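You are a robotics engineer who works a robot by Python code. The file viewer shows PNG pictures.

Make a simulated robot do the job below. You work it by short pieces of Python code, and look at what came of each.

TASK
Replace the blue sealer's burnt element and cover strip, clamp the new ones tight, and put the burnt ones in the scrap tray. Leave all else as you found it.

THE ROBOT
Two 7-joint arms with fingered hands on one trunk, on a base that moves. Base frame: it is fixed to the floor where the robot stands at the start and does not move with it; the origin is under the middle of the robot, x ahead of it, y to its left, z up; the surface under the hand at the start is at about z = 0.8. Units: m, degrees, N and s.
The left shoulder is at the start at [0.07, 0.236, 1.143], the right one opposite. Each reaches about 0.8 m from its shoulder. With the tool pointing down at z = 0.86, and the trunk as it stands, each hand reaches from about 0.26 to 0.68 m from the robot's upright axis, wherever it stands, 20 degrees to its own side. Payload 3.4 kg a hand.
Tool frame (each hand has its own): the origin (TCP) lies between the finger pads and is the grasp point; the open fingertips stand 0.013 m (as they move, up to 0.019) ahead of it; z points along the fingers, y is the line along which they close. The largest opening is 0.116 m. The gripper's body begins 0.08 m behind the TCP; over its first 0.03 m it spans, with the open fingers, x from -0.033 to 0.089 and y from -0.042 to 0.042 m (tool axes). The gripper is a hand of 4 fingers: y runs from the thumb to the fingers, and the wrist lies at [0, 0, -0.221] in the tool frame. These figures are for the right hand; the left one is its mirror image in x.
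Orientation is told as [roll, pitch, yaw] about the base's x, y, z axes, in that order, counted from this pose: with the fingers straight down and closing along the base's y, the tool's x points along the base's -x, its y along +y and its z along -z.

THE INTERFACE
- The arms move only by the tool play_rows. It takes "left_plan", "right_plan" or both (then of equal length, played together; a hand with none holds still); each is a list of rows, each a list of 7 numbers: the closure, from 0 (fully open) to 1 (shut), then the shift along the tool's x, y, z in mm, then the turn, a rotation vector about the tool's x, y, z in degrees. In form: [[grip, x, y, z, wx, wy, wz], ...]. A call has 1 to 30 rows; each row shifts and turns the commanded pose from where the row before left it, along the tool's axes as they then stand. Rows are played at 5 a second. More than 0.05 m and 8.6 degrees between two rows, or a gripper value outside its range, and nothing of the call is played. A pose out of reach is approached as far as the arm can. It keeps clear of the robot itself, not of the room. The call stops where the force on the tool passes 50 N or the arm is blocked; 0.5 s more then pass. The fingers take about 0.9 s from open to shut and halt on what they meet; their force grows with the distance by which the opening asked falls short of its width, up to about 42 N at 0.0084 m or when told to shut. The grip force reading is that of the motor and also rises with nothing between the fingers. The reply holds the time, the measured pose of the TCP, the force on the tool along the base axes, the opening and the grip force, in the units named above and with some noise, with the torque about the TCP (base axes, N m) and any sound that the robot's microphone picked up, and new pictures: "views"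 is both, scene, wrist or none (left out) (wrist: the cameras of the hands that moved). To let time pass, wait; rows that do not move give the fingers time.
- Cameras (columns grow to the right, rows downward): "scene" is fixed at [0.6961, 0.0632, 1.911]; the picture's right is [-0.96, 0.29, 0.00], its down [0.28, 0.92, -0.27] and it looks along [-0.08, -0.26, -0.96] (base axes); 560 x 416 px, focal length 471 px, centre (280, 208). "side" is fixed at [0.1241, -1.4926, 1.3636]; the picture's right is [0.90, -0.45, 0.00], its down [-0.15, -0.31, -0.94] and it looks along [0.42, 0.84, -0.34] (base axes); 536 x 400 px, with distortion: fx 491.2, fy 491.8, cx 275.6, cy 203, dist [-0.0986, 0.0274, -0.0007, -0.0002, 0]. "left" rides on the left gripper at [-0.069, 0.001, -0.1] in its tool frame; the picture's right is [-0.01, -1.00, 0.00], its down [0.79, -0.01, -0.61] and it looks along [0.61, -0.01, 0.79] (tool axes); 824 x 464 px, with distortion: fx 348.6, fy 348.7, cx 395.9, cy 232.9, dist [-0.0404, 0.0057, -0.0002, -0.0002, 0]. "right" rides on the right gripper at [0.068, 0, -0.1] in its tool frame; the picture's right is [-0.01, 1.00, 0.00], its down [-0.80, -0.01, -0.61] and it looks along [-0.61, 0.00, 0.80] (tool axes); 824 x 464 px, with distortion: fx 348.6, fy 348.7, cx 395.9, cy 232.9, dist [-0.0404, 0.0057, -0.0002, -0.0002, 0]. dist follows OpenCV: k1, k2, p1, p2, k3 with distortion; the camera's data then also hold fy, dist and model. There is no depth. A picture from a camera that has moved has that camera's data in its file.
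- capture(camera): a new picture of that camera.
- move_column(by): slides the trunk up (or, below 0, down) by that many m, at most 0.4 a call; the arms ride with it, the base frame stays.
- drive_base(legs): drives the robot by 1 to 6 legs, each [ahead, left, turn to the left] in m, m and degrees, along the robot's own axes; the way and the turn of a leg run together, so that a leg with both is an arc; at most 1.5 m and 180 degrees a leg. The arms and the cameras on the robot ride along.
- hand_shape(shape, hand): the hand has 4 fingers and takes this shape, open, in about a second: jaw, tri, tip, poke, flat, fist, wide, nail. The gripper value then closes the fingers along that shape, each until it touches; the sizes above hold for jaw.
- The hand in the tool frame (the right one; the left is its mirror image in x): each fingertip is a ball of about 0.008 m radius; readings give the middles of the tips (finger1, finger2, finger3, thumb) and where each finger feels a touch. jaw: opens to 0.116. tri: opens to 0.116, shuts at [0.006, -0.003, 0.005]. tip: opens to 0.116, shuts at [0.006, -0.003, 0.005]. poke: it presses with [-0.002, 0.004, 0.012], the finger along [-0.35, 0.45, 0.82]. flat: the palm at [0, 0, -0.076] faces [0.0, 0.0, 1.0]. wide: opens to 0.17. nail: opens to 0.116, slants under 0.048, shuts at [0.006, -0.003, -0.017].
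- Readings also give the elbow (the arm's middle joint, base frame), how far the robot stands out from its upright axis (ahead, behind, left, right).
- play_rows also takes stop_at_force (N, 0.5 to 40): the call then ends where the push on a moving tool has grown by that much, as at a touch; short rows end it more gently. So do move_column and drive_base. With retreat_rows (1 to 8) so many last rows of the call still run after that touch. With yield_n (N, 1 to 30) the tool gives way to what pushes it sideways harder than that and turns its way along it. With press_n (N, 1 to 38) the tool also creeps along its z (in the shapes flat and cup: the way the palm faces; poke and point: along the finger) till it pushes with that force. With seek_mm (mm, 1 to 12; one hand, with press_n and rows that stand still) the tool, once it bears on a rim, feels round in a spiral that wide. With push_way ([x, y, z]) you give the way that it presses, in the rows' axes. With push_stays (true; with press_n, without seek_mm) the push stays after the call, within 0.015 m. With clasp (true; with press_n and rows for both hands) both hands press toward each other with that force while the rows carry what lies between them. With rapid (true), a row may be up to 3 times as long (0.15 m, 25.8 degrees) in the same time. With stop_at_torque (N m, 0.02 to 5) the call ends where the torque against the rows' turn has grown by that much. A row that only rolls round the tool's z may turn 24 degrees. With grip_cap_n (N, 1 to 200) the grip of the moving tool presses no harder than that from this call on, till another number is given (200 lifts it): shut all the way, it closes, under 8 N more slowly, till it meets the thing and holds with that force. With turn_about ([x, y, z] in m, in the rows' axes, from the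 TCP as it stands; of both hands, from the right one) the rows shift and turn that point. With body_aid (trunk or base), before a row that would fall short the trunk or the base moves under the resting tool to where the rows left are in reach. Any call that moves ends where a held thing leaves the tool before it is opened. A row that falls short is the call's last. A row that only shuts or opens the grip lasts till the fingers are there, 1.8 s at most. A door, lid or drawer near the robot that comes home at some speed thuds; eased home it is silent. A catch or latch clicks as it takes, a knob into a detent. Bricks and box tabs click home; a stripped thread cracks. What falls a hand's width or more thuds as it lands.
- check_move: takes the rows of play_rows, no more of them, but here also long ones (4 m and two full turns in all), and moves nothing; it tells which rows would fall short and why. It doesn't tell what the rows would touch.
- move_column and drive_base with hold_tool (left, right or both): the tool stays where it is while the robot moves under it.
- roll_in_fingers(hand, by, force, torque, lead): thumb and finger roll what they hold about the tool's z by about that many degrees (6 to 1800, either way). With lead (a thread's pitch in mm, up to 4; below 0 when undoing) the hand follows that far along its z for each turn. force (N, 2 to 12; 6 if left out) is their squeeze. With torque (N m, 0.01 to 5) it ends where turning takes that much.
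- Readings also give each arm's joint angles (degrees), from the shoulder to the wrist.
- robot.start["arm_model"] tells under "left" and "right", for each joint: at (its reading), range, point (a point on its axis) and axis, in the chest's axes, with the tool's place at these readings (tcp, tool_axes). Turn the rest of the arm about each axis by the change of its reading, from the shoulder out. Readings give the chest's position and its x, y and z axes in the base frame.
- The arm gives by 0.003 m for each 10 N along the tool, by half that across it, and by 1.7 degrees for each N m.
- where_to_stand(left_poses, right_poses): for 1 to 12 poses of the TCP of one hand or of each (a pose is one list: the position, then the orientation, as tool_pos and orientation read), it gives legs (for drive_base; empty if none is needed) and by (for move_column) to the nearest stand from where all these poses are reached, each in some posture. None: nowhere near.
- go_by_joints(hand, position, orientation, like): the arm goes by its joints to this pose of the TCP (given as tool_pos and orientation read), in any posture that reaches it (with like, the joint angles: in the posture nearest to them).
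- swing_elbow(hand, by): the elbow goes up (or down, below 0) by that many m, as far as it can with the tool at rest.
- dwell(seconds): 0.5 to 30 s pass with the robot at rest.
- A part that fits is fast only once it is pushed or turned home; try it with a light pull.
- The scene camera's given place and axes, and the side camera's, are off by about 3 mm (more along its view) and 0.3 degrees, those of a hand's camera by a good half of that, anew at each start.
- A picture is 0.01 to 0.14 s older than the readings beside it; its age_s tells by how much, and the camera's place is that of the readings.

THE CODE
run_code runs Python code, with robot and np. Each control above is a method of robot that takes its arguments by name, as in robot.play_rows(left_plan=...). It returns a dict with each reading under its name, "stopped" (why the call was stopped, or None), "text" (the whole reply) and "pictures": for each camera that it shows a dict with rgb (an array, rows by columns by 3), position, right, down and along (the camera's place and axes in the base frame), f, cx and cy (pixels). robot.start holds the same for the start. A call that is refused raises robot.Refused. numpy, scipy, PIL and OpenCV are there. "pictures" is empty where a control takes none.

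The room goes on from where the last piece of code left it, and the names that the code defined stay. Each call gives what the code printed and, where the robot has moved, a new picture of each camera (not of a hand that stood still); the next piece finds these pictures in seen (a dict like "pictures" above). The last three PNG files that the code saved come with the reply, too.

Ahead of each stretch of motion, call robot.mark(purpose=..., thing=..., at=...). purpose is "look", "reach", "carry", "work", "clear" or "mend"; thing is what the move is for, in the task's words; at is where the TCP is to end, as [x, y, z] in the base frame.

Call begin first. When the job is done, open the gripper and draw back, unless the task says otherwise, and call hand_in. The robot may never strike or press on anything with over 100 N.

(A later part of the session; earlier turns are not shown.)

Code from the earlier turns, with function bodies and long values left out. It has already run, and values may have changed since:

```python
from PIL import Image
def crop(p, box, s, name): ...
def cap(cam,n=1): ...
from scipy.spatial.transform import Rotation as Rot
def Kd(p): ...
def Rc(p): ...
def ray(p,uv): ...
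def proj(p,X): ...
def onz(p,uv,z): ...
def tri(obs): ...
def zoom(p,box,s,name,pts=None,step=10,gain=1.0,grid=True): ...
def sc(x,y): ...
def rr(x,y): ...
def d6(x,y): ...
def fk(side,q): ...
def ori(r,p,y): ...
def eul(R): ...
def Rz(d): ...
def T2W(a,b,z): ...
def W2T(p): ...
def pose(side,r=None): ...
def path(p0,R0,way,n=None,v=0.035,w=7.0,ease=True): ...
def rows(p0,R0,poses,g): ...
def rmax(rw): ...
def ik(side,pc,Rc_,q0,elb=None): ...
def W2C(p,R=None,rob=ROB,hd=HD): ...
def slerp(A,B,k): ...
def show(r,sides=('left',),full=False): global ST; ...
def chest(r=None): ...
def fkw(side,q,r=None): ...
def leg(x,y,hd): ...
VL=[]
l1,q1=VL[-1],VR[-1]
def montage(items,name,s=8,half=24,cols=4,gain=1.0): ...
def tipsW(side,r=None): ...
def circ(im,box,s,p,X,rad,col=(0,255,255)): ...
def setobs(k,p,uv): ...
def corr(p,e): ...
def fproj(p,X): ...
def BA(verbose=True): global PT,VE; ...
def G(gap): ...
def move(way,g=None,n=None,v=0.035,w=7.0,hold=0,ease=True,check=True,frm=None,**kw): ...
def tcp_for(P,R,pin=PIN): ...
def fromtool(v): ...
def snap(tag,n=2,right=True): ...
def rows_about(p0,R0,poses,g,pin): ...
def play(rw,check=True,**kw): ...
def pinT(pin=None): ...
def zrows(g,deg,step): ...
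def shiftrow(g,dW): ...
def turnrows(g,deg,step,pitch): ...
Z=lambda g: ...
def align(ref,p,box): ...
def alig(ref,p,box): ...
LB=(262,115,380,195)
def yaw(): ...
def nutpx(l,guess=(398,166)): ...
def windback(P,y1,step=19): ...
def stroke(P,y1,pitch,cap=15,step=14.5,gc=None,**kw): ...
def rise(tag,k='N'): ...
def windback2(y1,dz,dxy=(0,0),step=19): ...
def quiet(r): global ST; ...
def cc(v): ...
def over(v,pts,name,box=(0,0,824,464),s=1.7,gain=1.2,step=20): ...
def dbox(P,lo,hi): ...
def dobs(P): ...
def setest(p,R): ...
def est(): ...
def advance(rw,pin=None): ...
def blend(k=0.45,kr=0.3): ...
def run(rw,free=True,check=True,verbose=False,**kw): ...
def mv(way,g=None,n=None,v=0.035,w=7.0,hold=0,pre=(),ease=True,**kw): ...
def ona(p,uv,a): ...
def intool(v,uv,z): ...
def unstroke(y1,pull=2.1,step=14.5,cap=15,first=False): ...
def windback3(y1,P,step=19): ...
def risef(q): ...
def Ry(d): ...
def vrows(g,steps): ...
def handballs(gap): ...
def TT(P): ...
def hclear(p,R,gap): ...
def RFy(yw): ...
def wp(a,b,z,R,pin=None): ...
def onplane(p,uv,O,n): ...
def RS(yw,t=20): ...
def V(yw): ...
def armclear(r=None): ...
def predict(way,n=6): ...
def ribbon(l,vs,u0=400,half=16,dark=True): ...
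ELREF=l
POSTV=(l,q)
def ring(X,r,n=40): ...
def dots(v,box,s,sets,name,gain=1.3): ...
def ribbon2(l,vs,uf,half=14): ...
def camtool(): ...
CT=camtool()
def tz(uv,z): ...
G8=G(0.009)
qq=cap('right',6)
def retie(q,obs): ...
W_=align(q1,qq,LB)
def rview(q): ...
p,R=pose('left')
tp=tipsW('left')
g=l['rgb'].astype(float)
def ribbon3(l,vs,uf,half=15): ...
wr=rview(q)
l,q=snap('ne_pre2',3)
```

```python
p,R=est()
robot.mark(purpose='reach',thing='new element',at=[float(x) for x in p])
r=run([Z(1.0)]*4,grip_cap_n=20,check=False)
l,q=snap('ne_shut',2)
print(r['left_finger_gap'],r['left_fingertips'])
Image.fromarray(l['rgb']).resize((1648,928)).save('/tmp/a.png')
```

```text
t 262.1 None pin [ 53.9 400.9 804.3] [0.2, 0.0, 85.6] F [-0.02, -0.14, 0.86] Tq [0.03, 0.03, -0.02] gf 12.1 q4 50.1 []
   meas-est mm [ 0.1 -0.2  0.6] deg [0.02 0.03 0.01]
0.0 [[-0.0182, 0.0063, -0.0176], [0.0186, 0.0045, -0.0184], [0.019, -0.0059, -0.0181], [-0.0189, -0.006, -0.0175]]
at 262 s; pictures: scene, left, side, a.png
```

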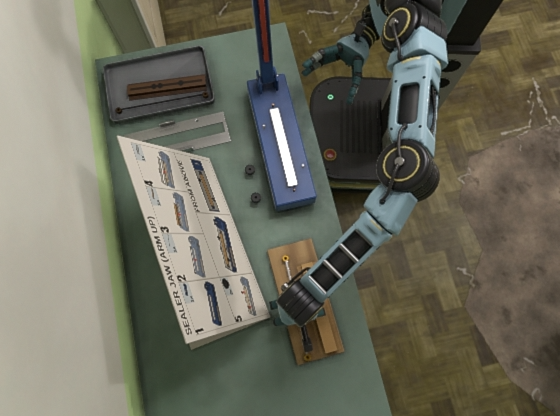

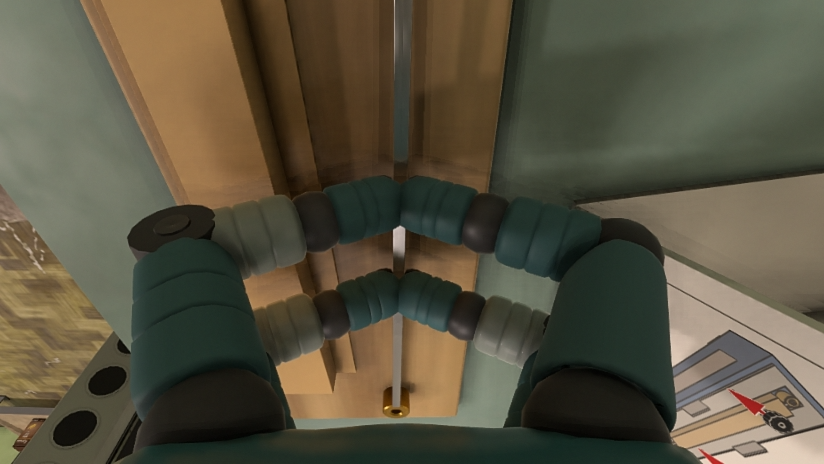

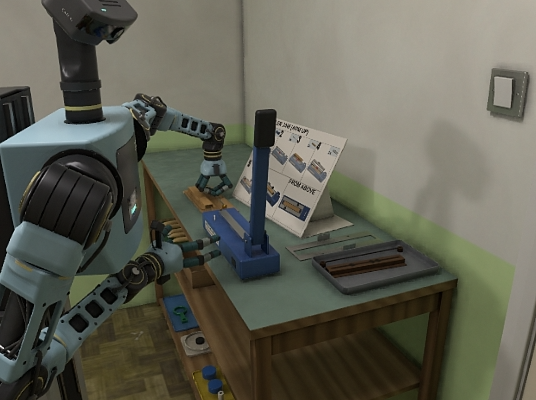

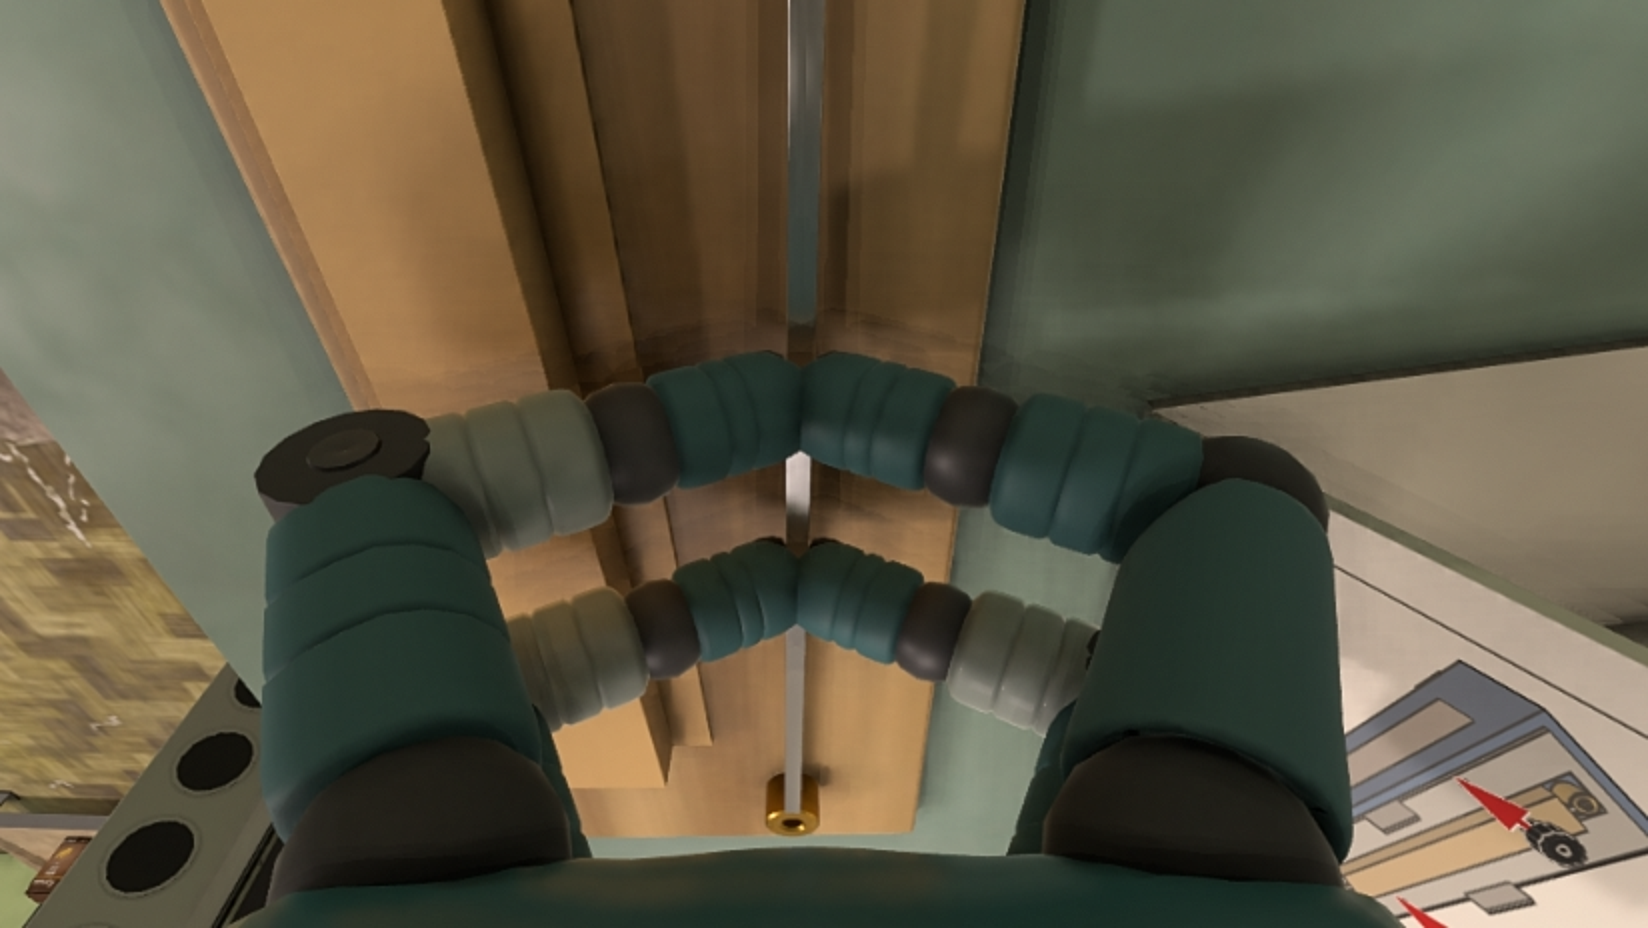

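```python
NESHUT=l
p,R=est()
robot.mark(purpose='carry',thing='new element',at=[float(x) for x in T2W(-0.0035,0.009,0.857)])
r=run(vrows(1.0,[2,4,6,6,6]),check=False)
l,q=snap('ne_up',2)
print(r['left_finger_gap'],r['left_fingertips'])
montage([(NESHUT,(396,405),'shut'),(l,(396,405),'up'),(ELREF,(396,405),'old')],'/tmp/b.png',s=10,half=24,cols=3,gain=1.3)
Image.fromarray(l['rgb']).resize((1648,928)).save('/tmp/a.png')
```

```text
t 263.6 None pin [ 52.5 400.5 828.2] [0.4, -0.2, 85.8] F [0.9, 0.3, -0.3] Tq [0.01, -0.01, -0.03] gf 19.4 q4 52.5 []
   meas-est mm [-1.2 -0.5  0.1] deg [0.23 0.21 0.21]
0.0 [[-0.0189, 0.0061, -0.0161], [0.0188, 0.0067, -0.0176], [0.0193, -0.0039, -0.0204], [-0.0191, -0.004, -0.0196]]
at 264 s; pictures: scene, left, side, b.png, a.png
```

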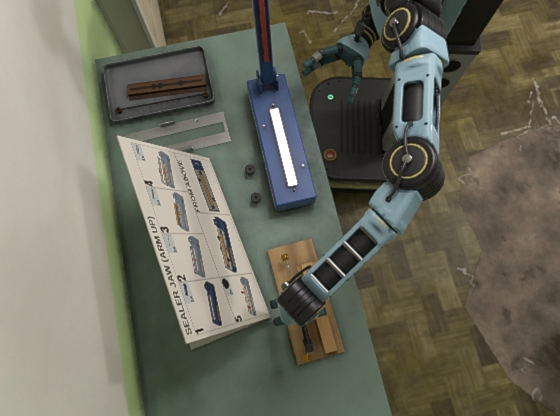

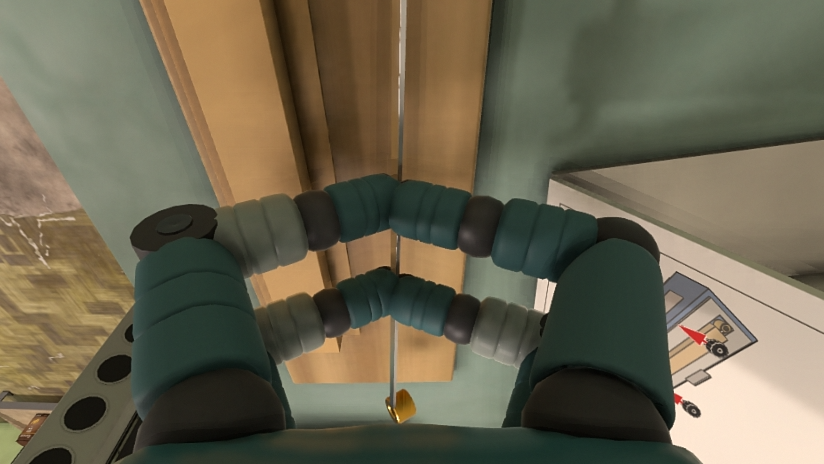

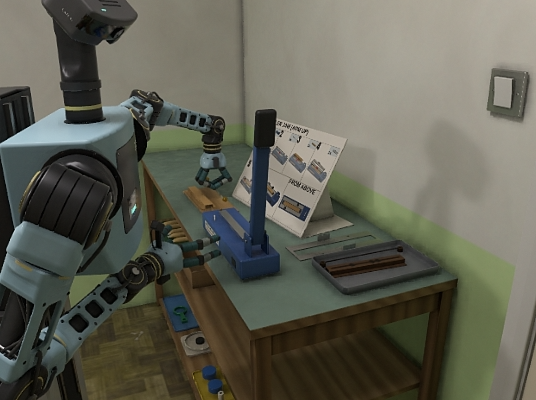

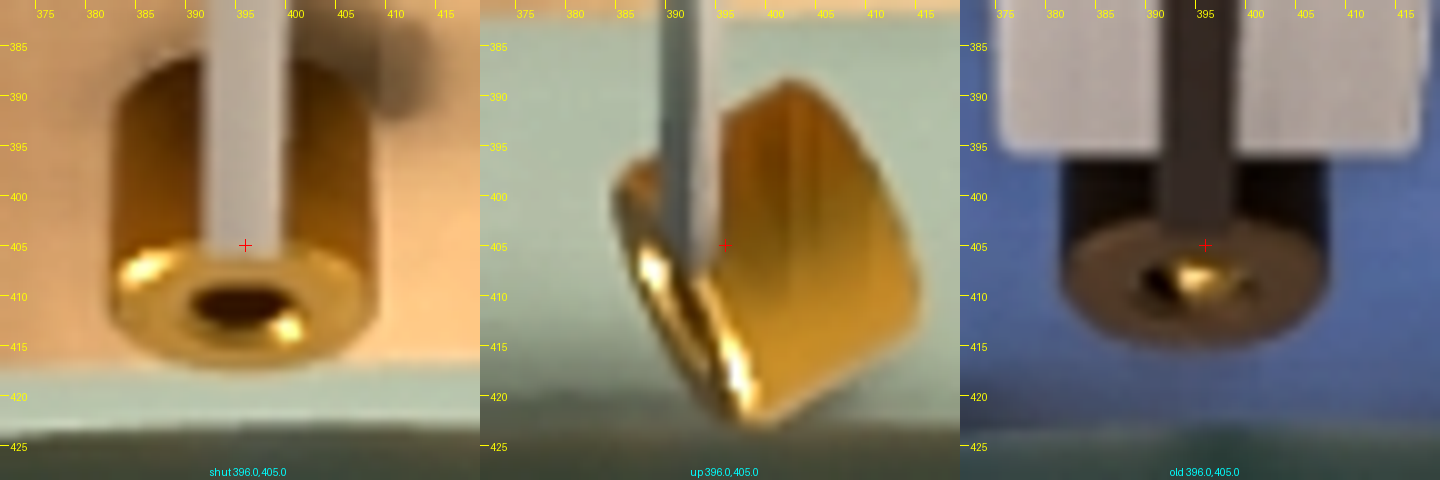

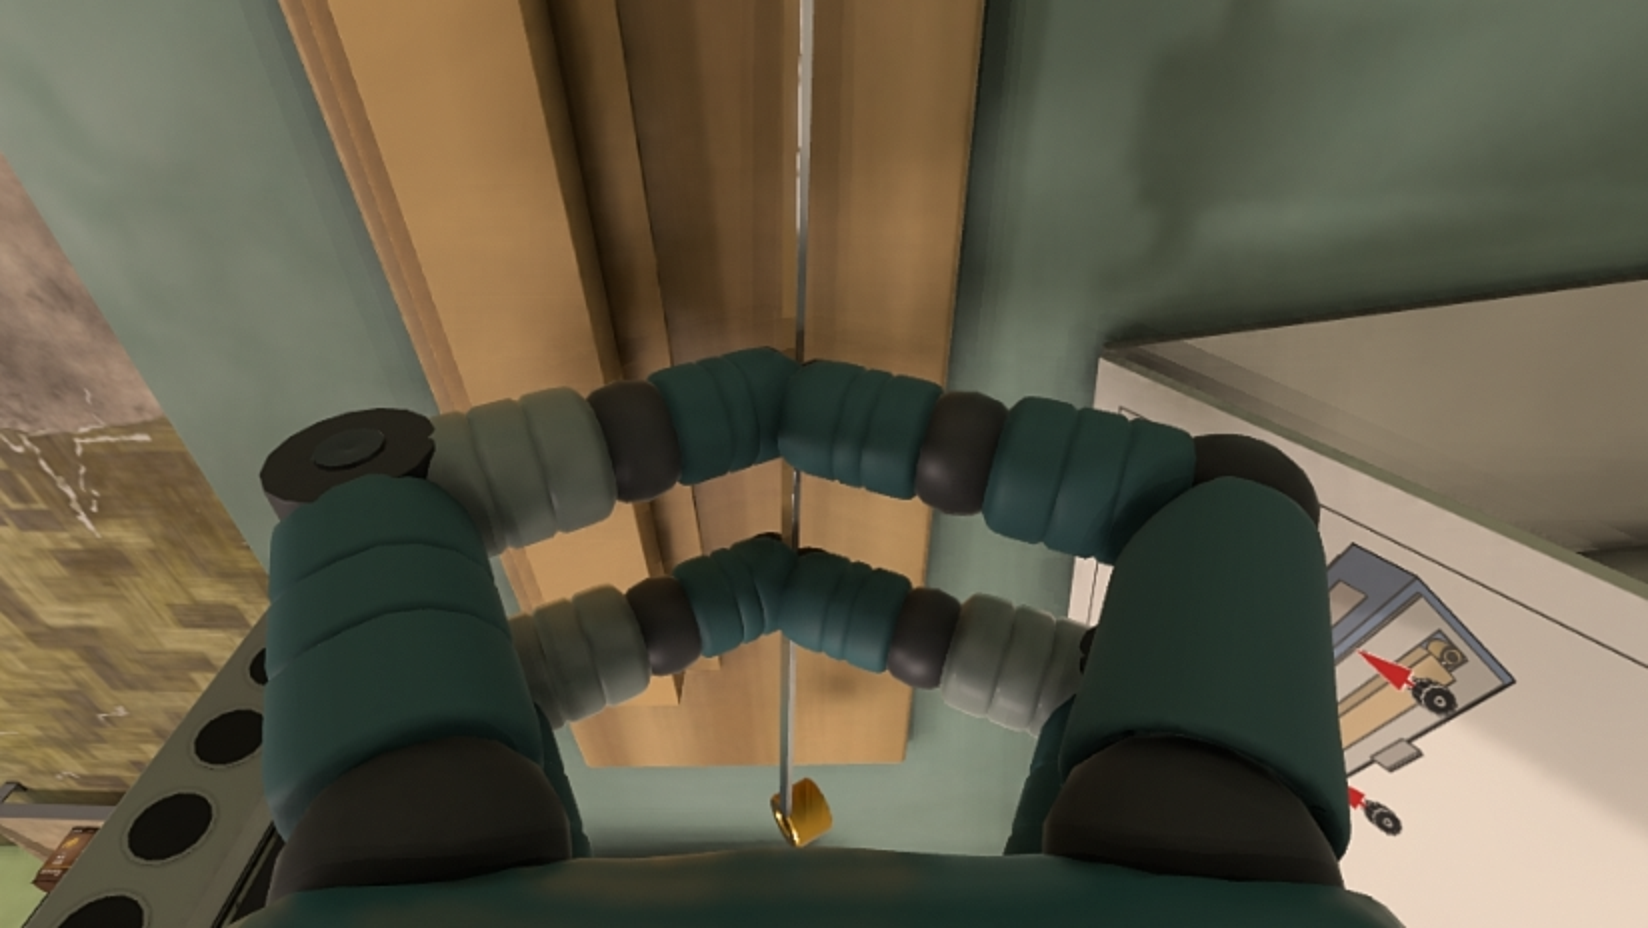

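```python
NEROLL=l
p,R=est()
robot.mark(purpose='mend',thing='new element',at=[float(x) for x in p-[0,0,0.019]])
r=run(vrows(1.0,[-6,-6,-5,-2]),check=False)
r=run([Z(1.0)]*3,check=False,grip_cap_n=7)
l,q=snap('ne_ease',2)
print(r['left_finger_gap'],r['left_fingertips'])
montage([(NESHUT,(396,405),'shut'),(NEROLL,(396,405),'up'),(l,(396,405),'eased')],'/tmp/b.png',s=10,half=24,cols=3,gain=1.3)
Image.fromarray(l['rgb']).resize((1648,928)).save('/tmp/a.png')
```

```text
t 264.9 None pin [ 53.7 400.4 809.9] [0.4, -0.2, 85.8] F [0.5, 0.9, -0.8] Tq [-0.02, 0.03, 0.06] gf 20.3 q4 50.5 []
   meas-est mm [ 0.5 -0.4  0.8] deg [0.16 0.14 0.14]
t 266.1 None pin [ 54.  400.5 810. ] [0.4, -0.2, 85.8] F [0.13, -0.03, -0.01] Tq [-0.02, 0.0, 0.03] gf 6.8 q4 50.5 []
   meas-est mm [ 0.6 -0.1  0.5] deg [0.11 0.1  0.1 ]
0.0 [[-0.0187, 0.0052, -0.0185], [0.0188, 0.0045, -0.0171], [0.0188, -0.0043, -0.0191], [-0.0201, -0.0052, -0.0182]]
at 266 s; pictures: scene, left, side, b.png, a.png
```

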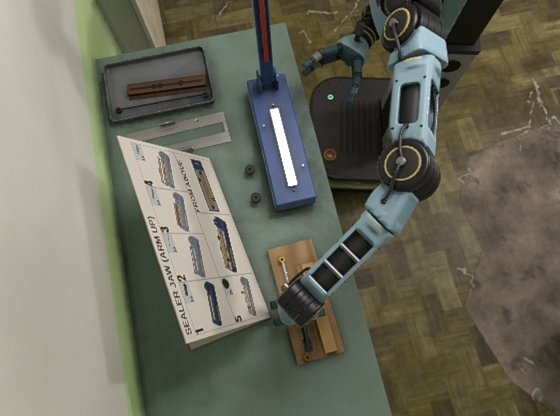

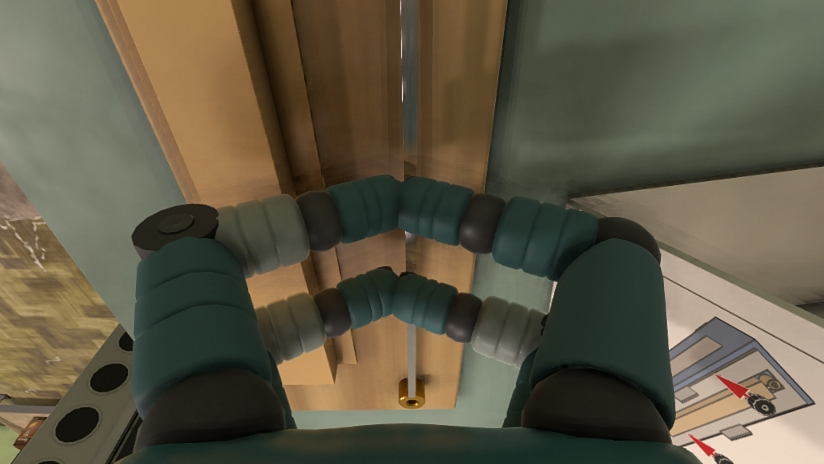

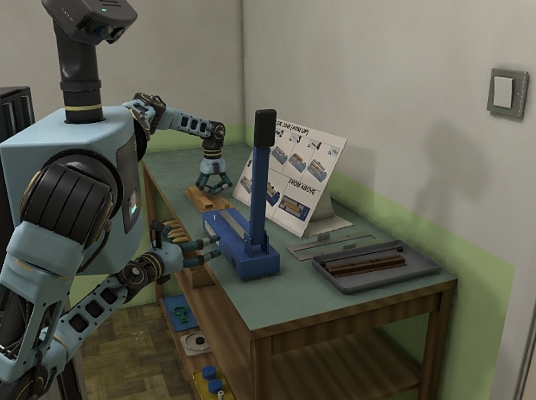

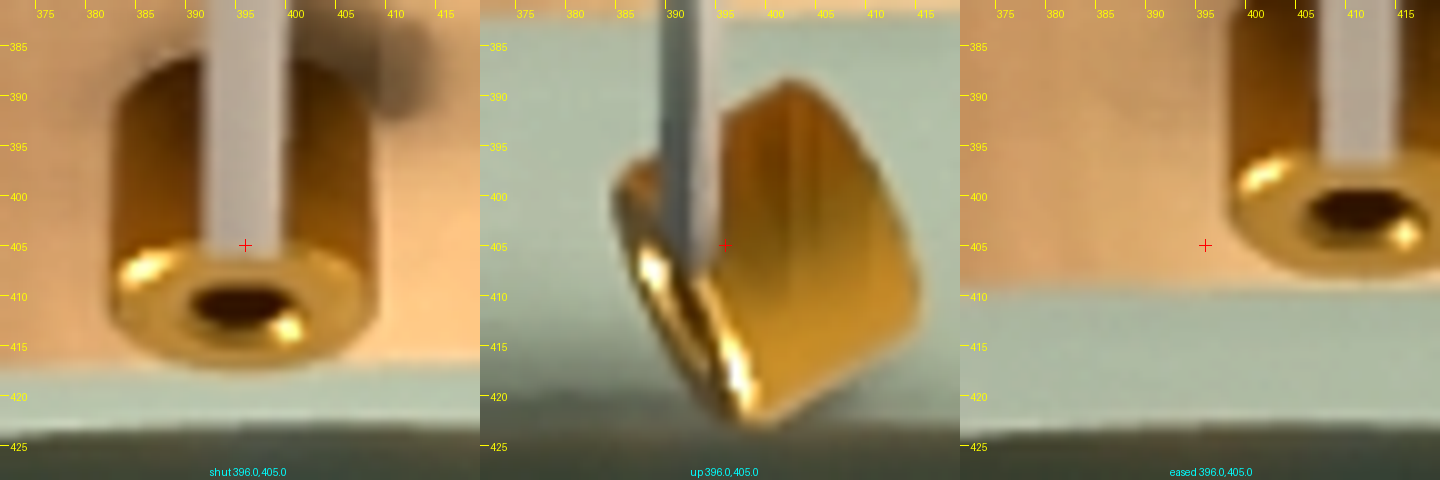

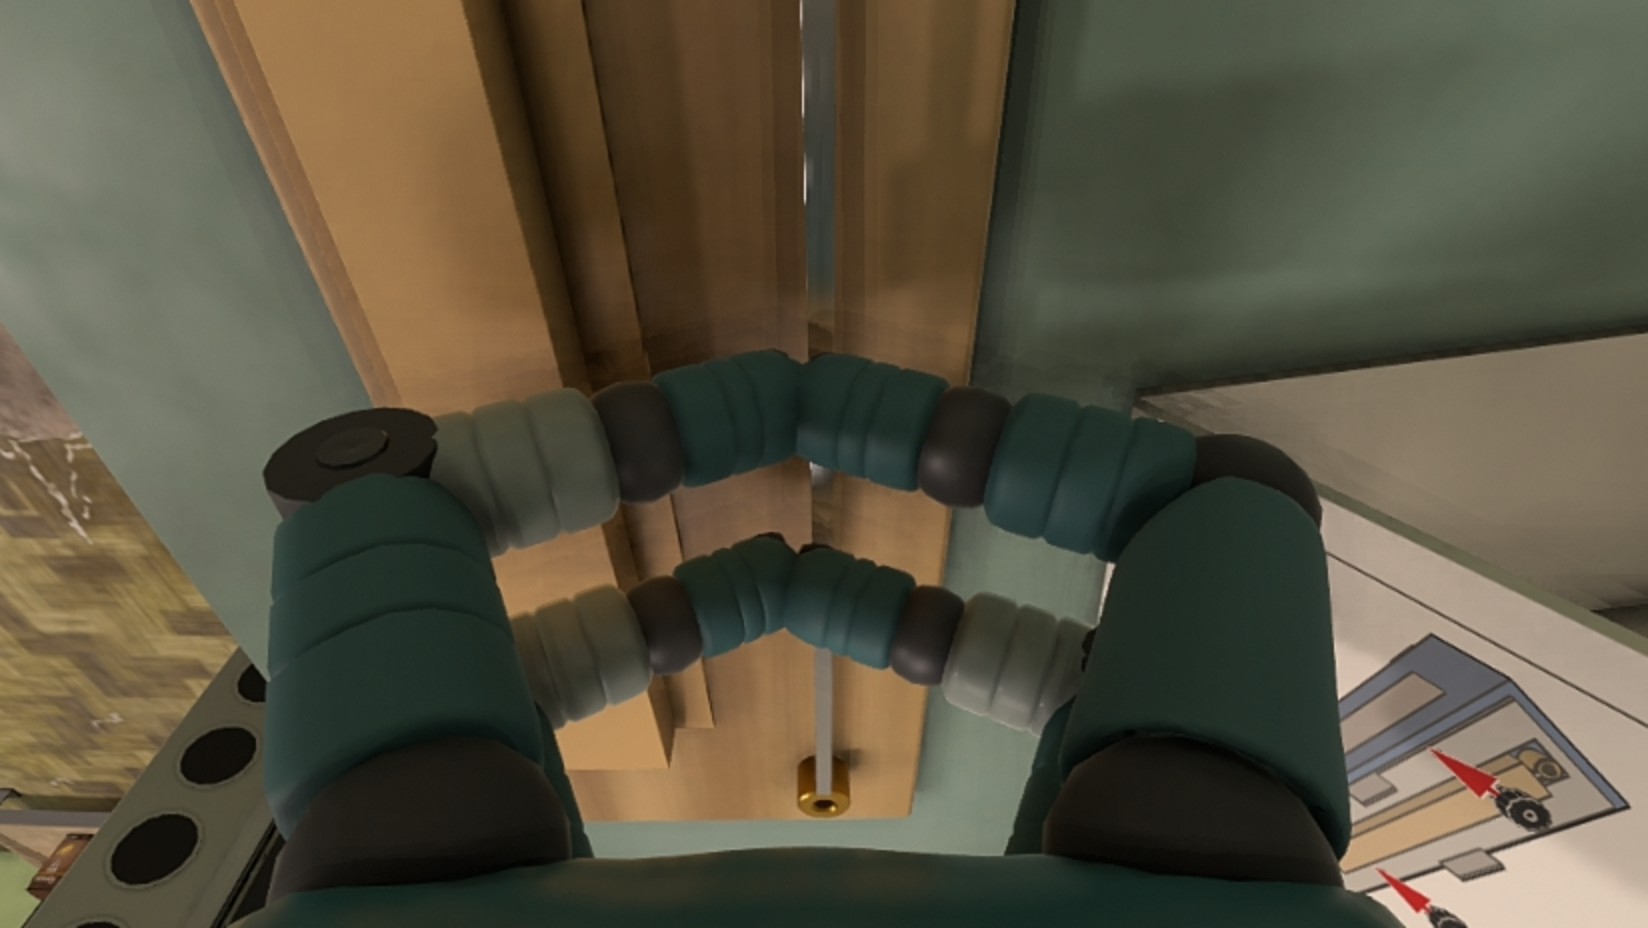

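```python
NEDROP=l
print([(i,v['tag']) for i,v in enumerate(VL)][-22:])
for v in VL[-16:]: print(v['tag'],np.round(np.array(v['tips'])*1000,1).tolist(), W2T(v['pose'][0]).round(4))
pre=[v for v in VL if v['tag']=='ne_pre2'][-1]
its=[(pre,(399,282),'open'),(NESHUT,(399,282),'shut'),(NEROLL,(399,282),'rolled'),(NEDROP,(399,282),'empty'),(ELREF,(399,282),'old'),(POSTV[0],(399,282),'old up')]
montage(its,'/tmp/a.png',s=6,half=44,cols=3,gain=2.0)
its=[(a,(401,192),c) for a,b,c in its]
montage(its,'/tmp/b.png',s=5,half=52,cols=3,gain=2.0)
```

```text
[(53, 'st_up2'), (54, 'st_mid'), (55, 'st_tray'), (56, 'st_left'), (57, 'el_over'), (58, 'el_pre'), (59, 'el_pre2'), (60, 'el_touch'), (61, 'el_grip'), (62, 'el_grip2'), (63, 'el_up1'), (64, 'el_up2'), (65, 'el_tray'), (66, 'el_tray2'), (67, 'el_left'), (68, 'ne_pre'), (69, 'ne_at'), (70, 'ne_at2'), (71, 'ne_pre2'), (72, 'ne_shut'), (73, 'ne_up'), (74, 'ne_ease')]
el_pre2 [[-19.2, 11.8, -19.0], [18.6, 12.9, -17.8], [18.4, -11.6, -18.8], [-19.3, -11.8, -17.8]] [-0.0038  0.0076  0.8619]
el_touch [[-19.2, 11.8, -19.0], [18.6, 12.9, -17.8], [18.4, -11.6, -18.8], [-19.5, -13.0, -18.0]] [-0.0042  0.0087  0.8571]
el_grip [[-18.3, 6.4, -18.3], [19.6, 5.6, -18.4], [19.0, -5.6, -17.4], [-18.9, -5.3, -17.7]] [-0.0039  0.0089  0.8567]
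el_grip2 [[-18.3, 6.4, -18.3], [19.6, 5.6, -18.4], [18.8, -5.5, -18.5], [-18.9, -5.3, -17.7]] [-0.0027  0.0092  0.8574]
el_up1 [[-18.3, 6.4, -18.3], [19.6, 5.6, -18.4], [18.8, -5.5, -18.5], [-19.1, -4.4, -18.0]] [-0.002   0.008   0.8615]
el_up2 [[-18.3, 6.4, -18.3], [19.6, 5.6, -18.4], [18.8, -5.5, -18.5], [-19.1, -4.4, -18.0]] [-0.0036  0.0083  0.9017]
el_tray [[-18.3, 6.4, -18.3], [19.6, 5.6, -18.4], [18.8, -5.5, -18.5], [-19.1, -4.4, -18.0]] [ 0.2624 -0.207   0.8369]
el_tray2 [[-18.3, 6.4, -18.3], [19.6, 5.6, -18.4], [18.8, -5.5, -18.5], [-19.1, -4.4, -18.0]] [ 0.2671 -0.207   0.8049]
el_left [[-19.0, 12.2, -15.9], [19.3, 12.8, -16.7], [18.6, -12.7, -16.9], [-19.2, -12.2, -16.9]] [ 0.2642 -0.2064  0.8308]
ne_pre [[-18.8, 13.9, -16.8], [19.5, 14.1, -16.6], [18.6, -13.7, -16.6], [-18.6, -14.3, -16.4]] [0.0496 0.3765 0.8359]
ne_at [[-18.7, 11.8, -17.5], [18.9, 12.3, -17.2], [19.2, -13.0, -16.7], [-18.9, -13.8, -16.9]] [0.0536 0.3843 0.8135]
ne_at2 [[-18.7, 11.8, -17.5], [18.9, 12.3, -17.2], [19.2, -13.0, -16.7], [-18.9, -13.8, -16.9]] [0.0536 0.3818 0.8089]
ne_pre2 [[-18.7, 11.8, -17.5], [18.9, 12.3, -17.2], [19.2, -13.0, -16.7], [-18.9, -13.8, -16.9]] [0.0536 0.3818 0.8089]
ne_shut [[-18.2, 6.3, -17.6], [18.6, 4.5, -18.4], [19.0, -5.9, -18.1], [-18.9, -6.0, -17.5]] [0.0536 0.3819 0.8093]
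ne_up [[-18.9, 6.1, -16.1], [18.8, 6.7, -17.6], [19.3, -3.9, -20.4], [-19.1, -4.0, -19.6]] [0.0523 0.3815 0.8331]
ne_ease [[-18.7, 5.2, -18.5], [18.8, 4.5, -17.1], [18.8, -4.3, -19.1], [-20.1, -5.2, -18.2]] [0.0538 0.3815 0.8149]
at 266 s; pictures: a.png, b.png
```

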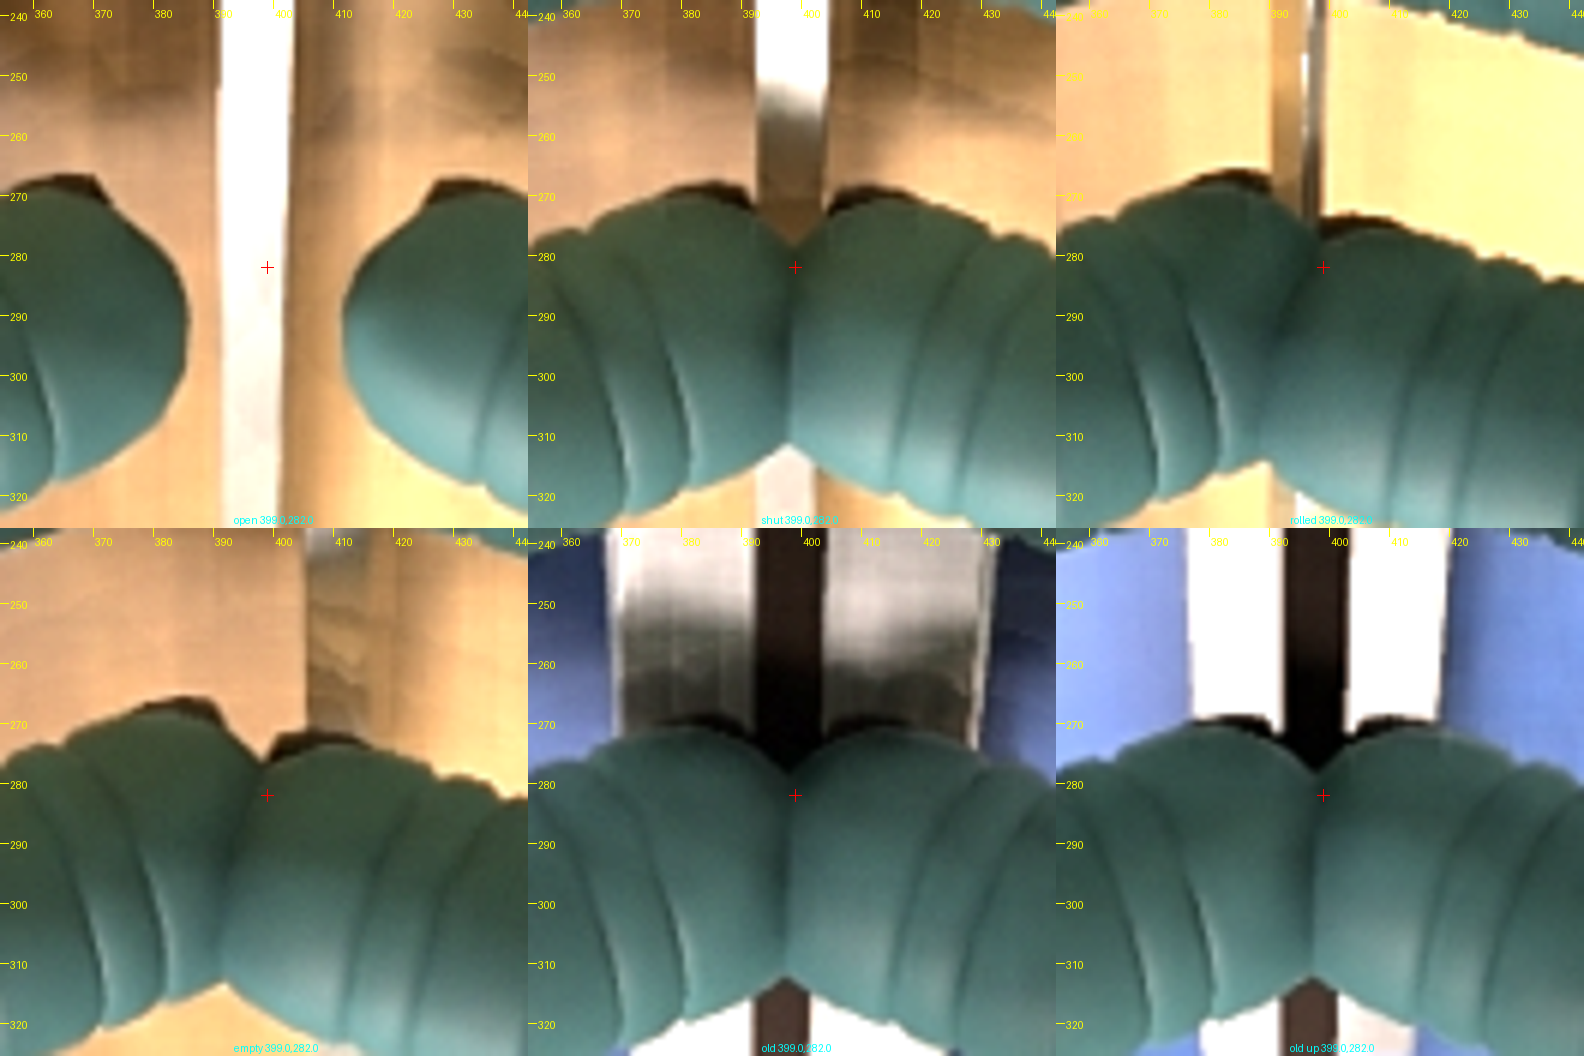

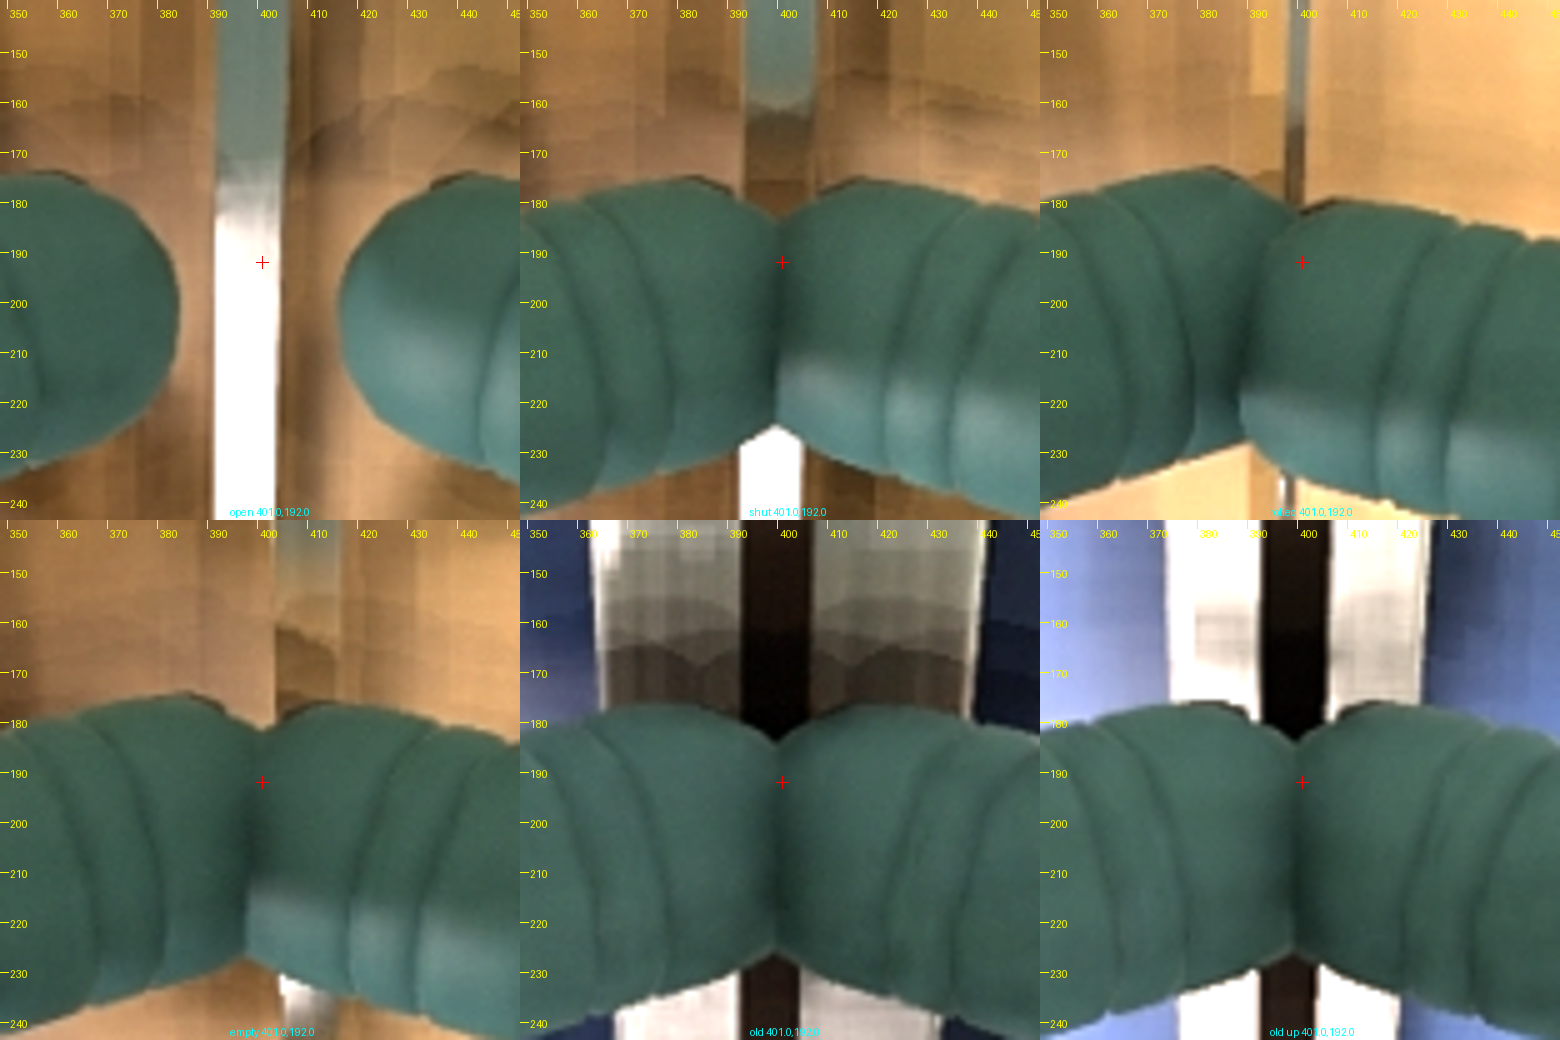

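```python
def onx(uv,x):
    o,v=ray(CT,uv); return o+v*(x-o[0])/v[0]
for nm,uv in (('tip',(362,291)),('dip',(314,316.5)),('pip',(245,340))): print(nm,(onx(uv,0.019)*1000).round(1))
l=NEDROP
its=[(l,(410,v),'r') for v in (20,80,140)]+[(l,(411,v),'r') for v in (250,345,395)]
montage(its,'/tmp/a.png',s=9,half=24,cols=3,gain=1.5)
print(ribbon3(l,[335,350,370],lambda v:411.5))
for v in (10,60,110,150): print(v,l['rgb'][v-3:v+4,396:424,2].mean(0).round().astype(int))
print(W2T(est()[0]),eul(est()[1]))
for uv,z in (((411.5,402),-0.0047),((395.8,411.3),-0.0104)): print((tz(uv,z)*1000).round(1))
```

```text
tip [ 19.   12.5 -16.3]
dip [ 19.   27.2 -27.6]
pip [ 19.   46.6 -36.9]
[[411.0772 335.       8.9593]
 [411.2129 350.       8.7882]
 [411.4437 370.       7.6926]]
10 [ 33  32  32  44 134  76  56  59  59  58  59  59  59  59  59  59  59  59  59  58  55  48  44  39  32  33  33  32]
60 [34 33 35 37 40 75 52 51 53 55 55 54 56 56 54 54 54 54 54 53 50 41 42 39 32 31 33 33]
110 [29 27 29 32 31 35 41 47 51 53 54 54 54 52 51 52 52 53 53 52 50 43 38 36 36 35 32 32]
150 [37 38 37 39 41 41 41 45 43 46 47 48 46 44 44 44 46 48 48 49 51 40 35 37 37 34 33 35]
[0.0535 0.3816 0.8146] [ 0.3236 -0.1263 85.7298]
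[120.5  -9.1  -4.7]
[119.5  -0.3 -10.4]
at 266 s; pictures: a.png
```

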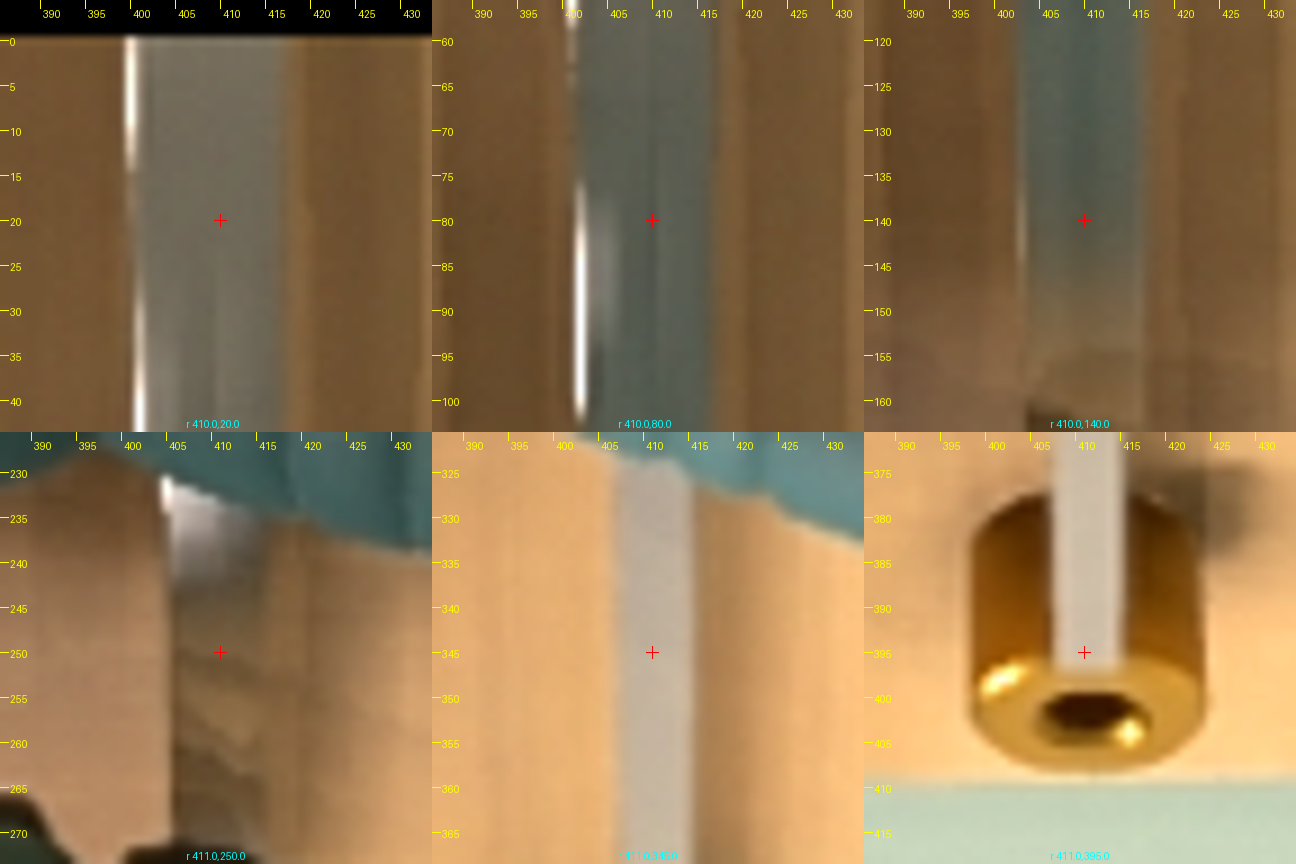

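```python
P_=np.array([tz(uv,-0.0046) for uv in ((408.8,20),(409.3,80),(409.5,140),(411.1,345),(411.2,402.2))]); k=np.polyfit(P_[:,0],P_[:,1],1)
print((P_*1000).round(1),np.degrees(k[0]),k[1]*1000)
# the line that the shut nails gave before
P0_=np.array([tz(uv,-0.0104) for uv in ((400.3,150),(398.2,250),(395.8,411.3))]); k0=np.polyfit(P0_[:,0],P0_[:,1],1); print((P0_*1000).round(2),np.degrees(k0[0]),k0[1]*1000)
p,R=est(); dx=0.010
ang=np.degrees(k[0]-k0[0])
Rn=R@Rot.from_rotvec([0,0,np.radians(ang)]).as_matrix(); yw=eul(Rn)[2]; Rn=ori(0,0,yw)
pn=p+R@np.array([dx,k[0]*dx+k[1]-k0[1],0]); print(W2T(pn),yw)
zt=p[2]-0.0058-0.0063
G12=G(0.012)
robot.mark(purpose='mend',thing='new element',at=[float(pn[0]),float(pn[1]),float(zt)])
pa=np.r_[pn[:2],p[2]]
rw=[Z(G12)]+rows(p,R,path(p,R,[(pa,Rn)],n=2),G12)
rw+=[[G12]+list(Rn.T@np.array([0,0,s]))+[0,0,0] for s in (-1,-3.5,-3.5,-2.5,-1.6)]
r=run(rw,stop_at_force=2.5)
l,q=snap('ne_at3',2)
print(r['left_fingertips'],W2T(est()[0]))
Image.fromarray(l['rgb']).resize((1648,928)).save('/tmp/a.png')
```

```text
[[-61.6  -1.6  -4.6]
 [-47.9  -2.1  -4.6]
 [-31.4  -2.7  -4.6]
 [ 67.2  -6.8  -4.6]
 [120.9  -8.9  -4.6]] -2.3317815692477866 -4.045451704120514
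[[-30.88   0.01 -10.4 ]
 [  5.13   0.07 -10.4 ]
 [119.47  -0.32 -10.4 ]] -0.13945146798745964 -0.004296125461593877
[0.0578 0.3715 0.8146] 87.92209740709723
t 268.8 None pin [ 56.8 391.  795.9] [-0.1, 0.1, 88.0] F [-0.3, 0.2, 0.1] Tq [-0.01, 0.01, 0.0] gf 0.1 q4 52.2 []
   meas-est mm [-0.5  0.5 -1.6] deg [-0.1  -0.1   0.08]
[[-0.0194, 0.0147, -0.0163], [0.0195, 0.0145, -0.0165], [0.0187, -0.014, -0.0161], [-0.019, -0.0138, -0.0162]] [0.0576 0.3717 0.8018]
at 269 s; pictures: scene, left, side, a.png
```

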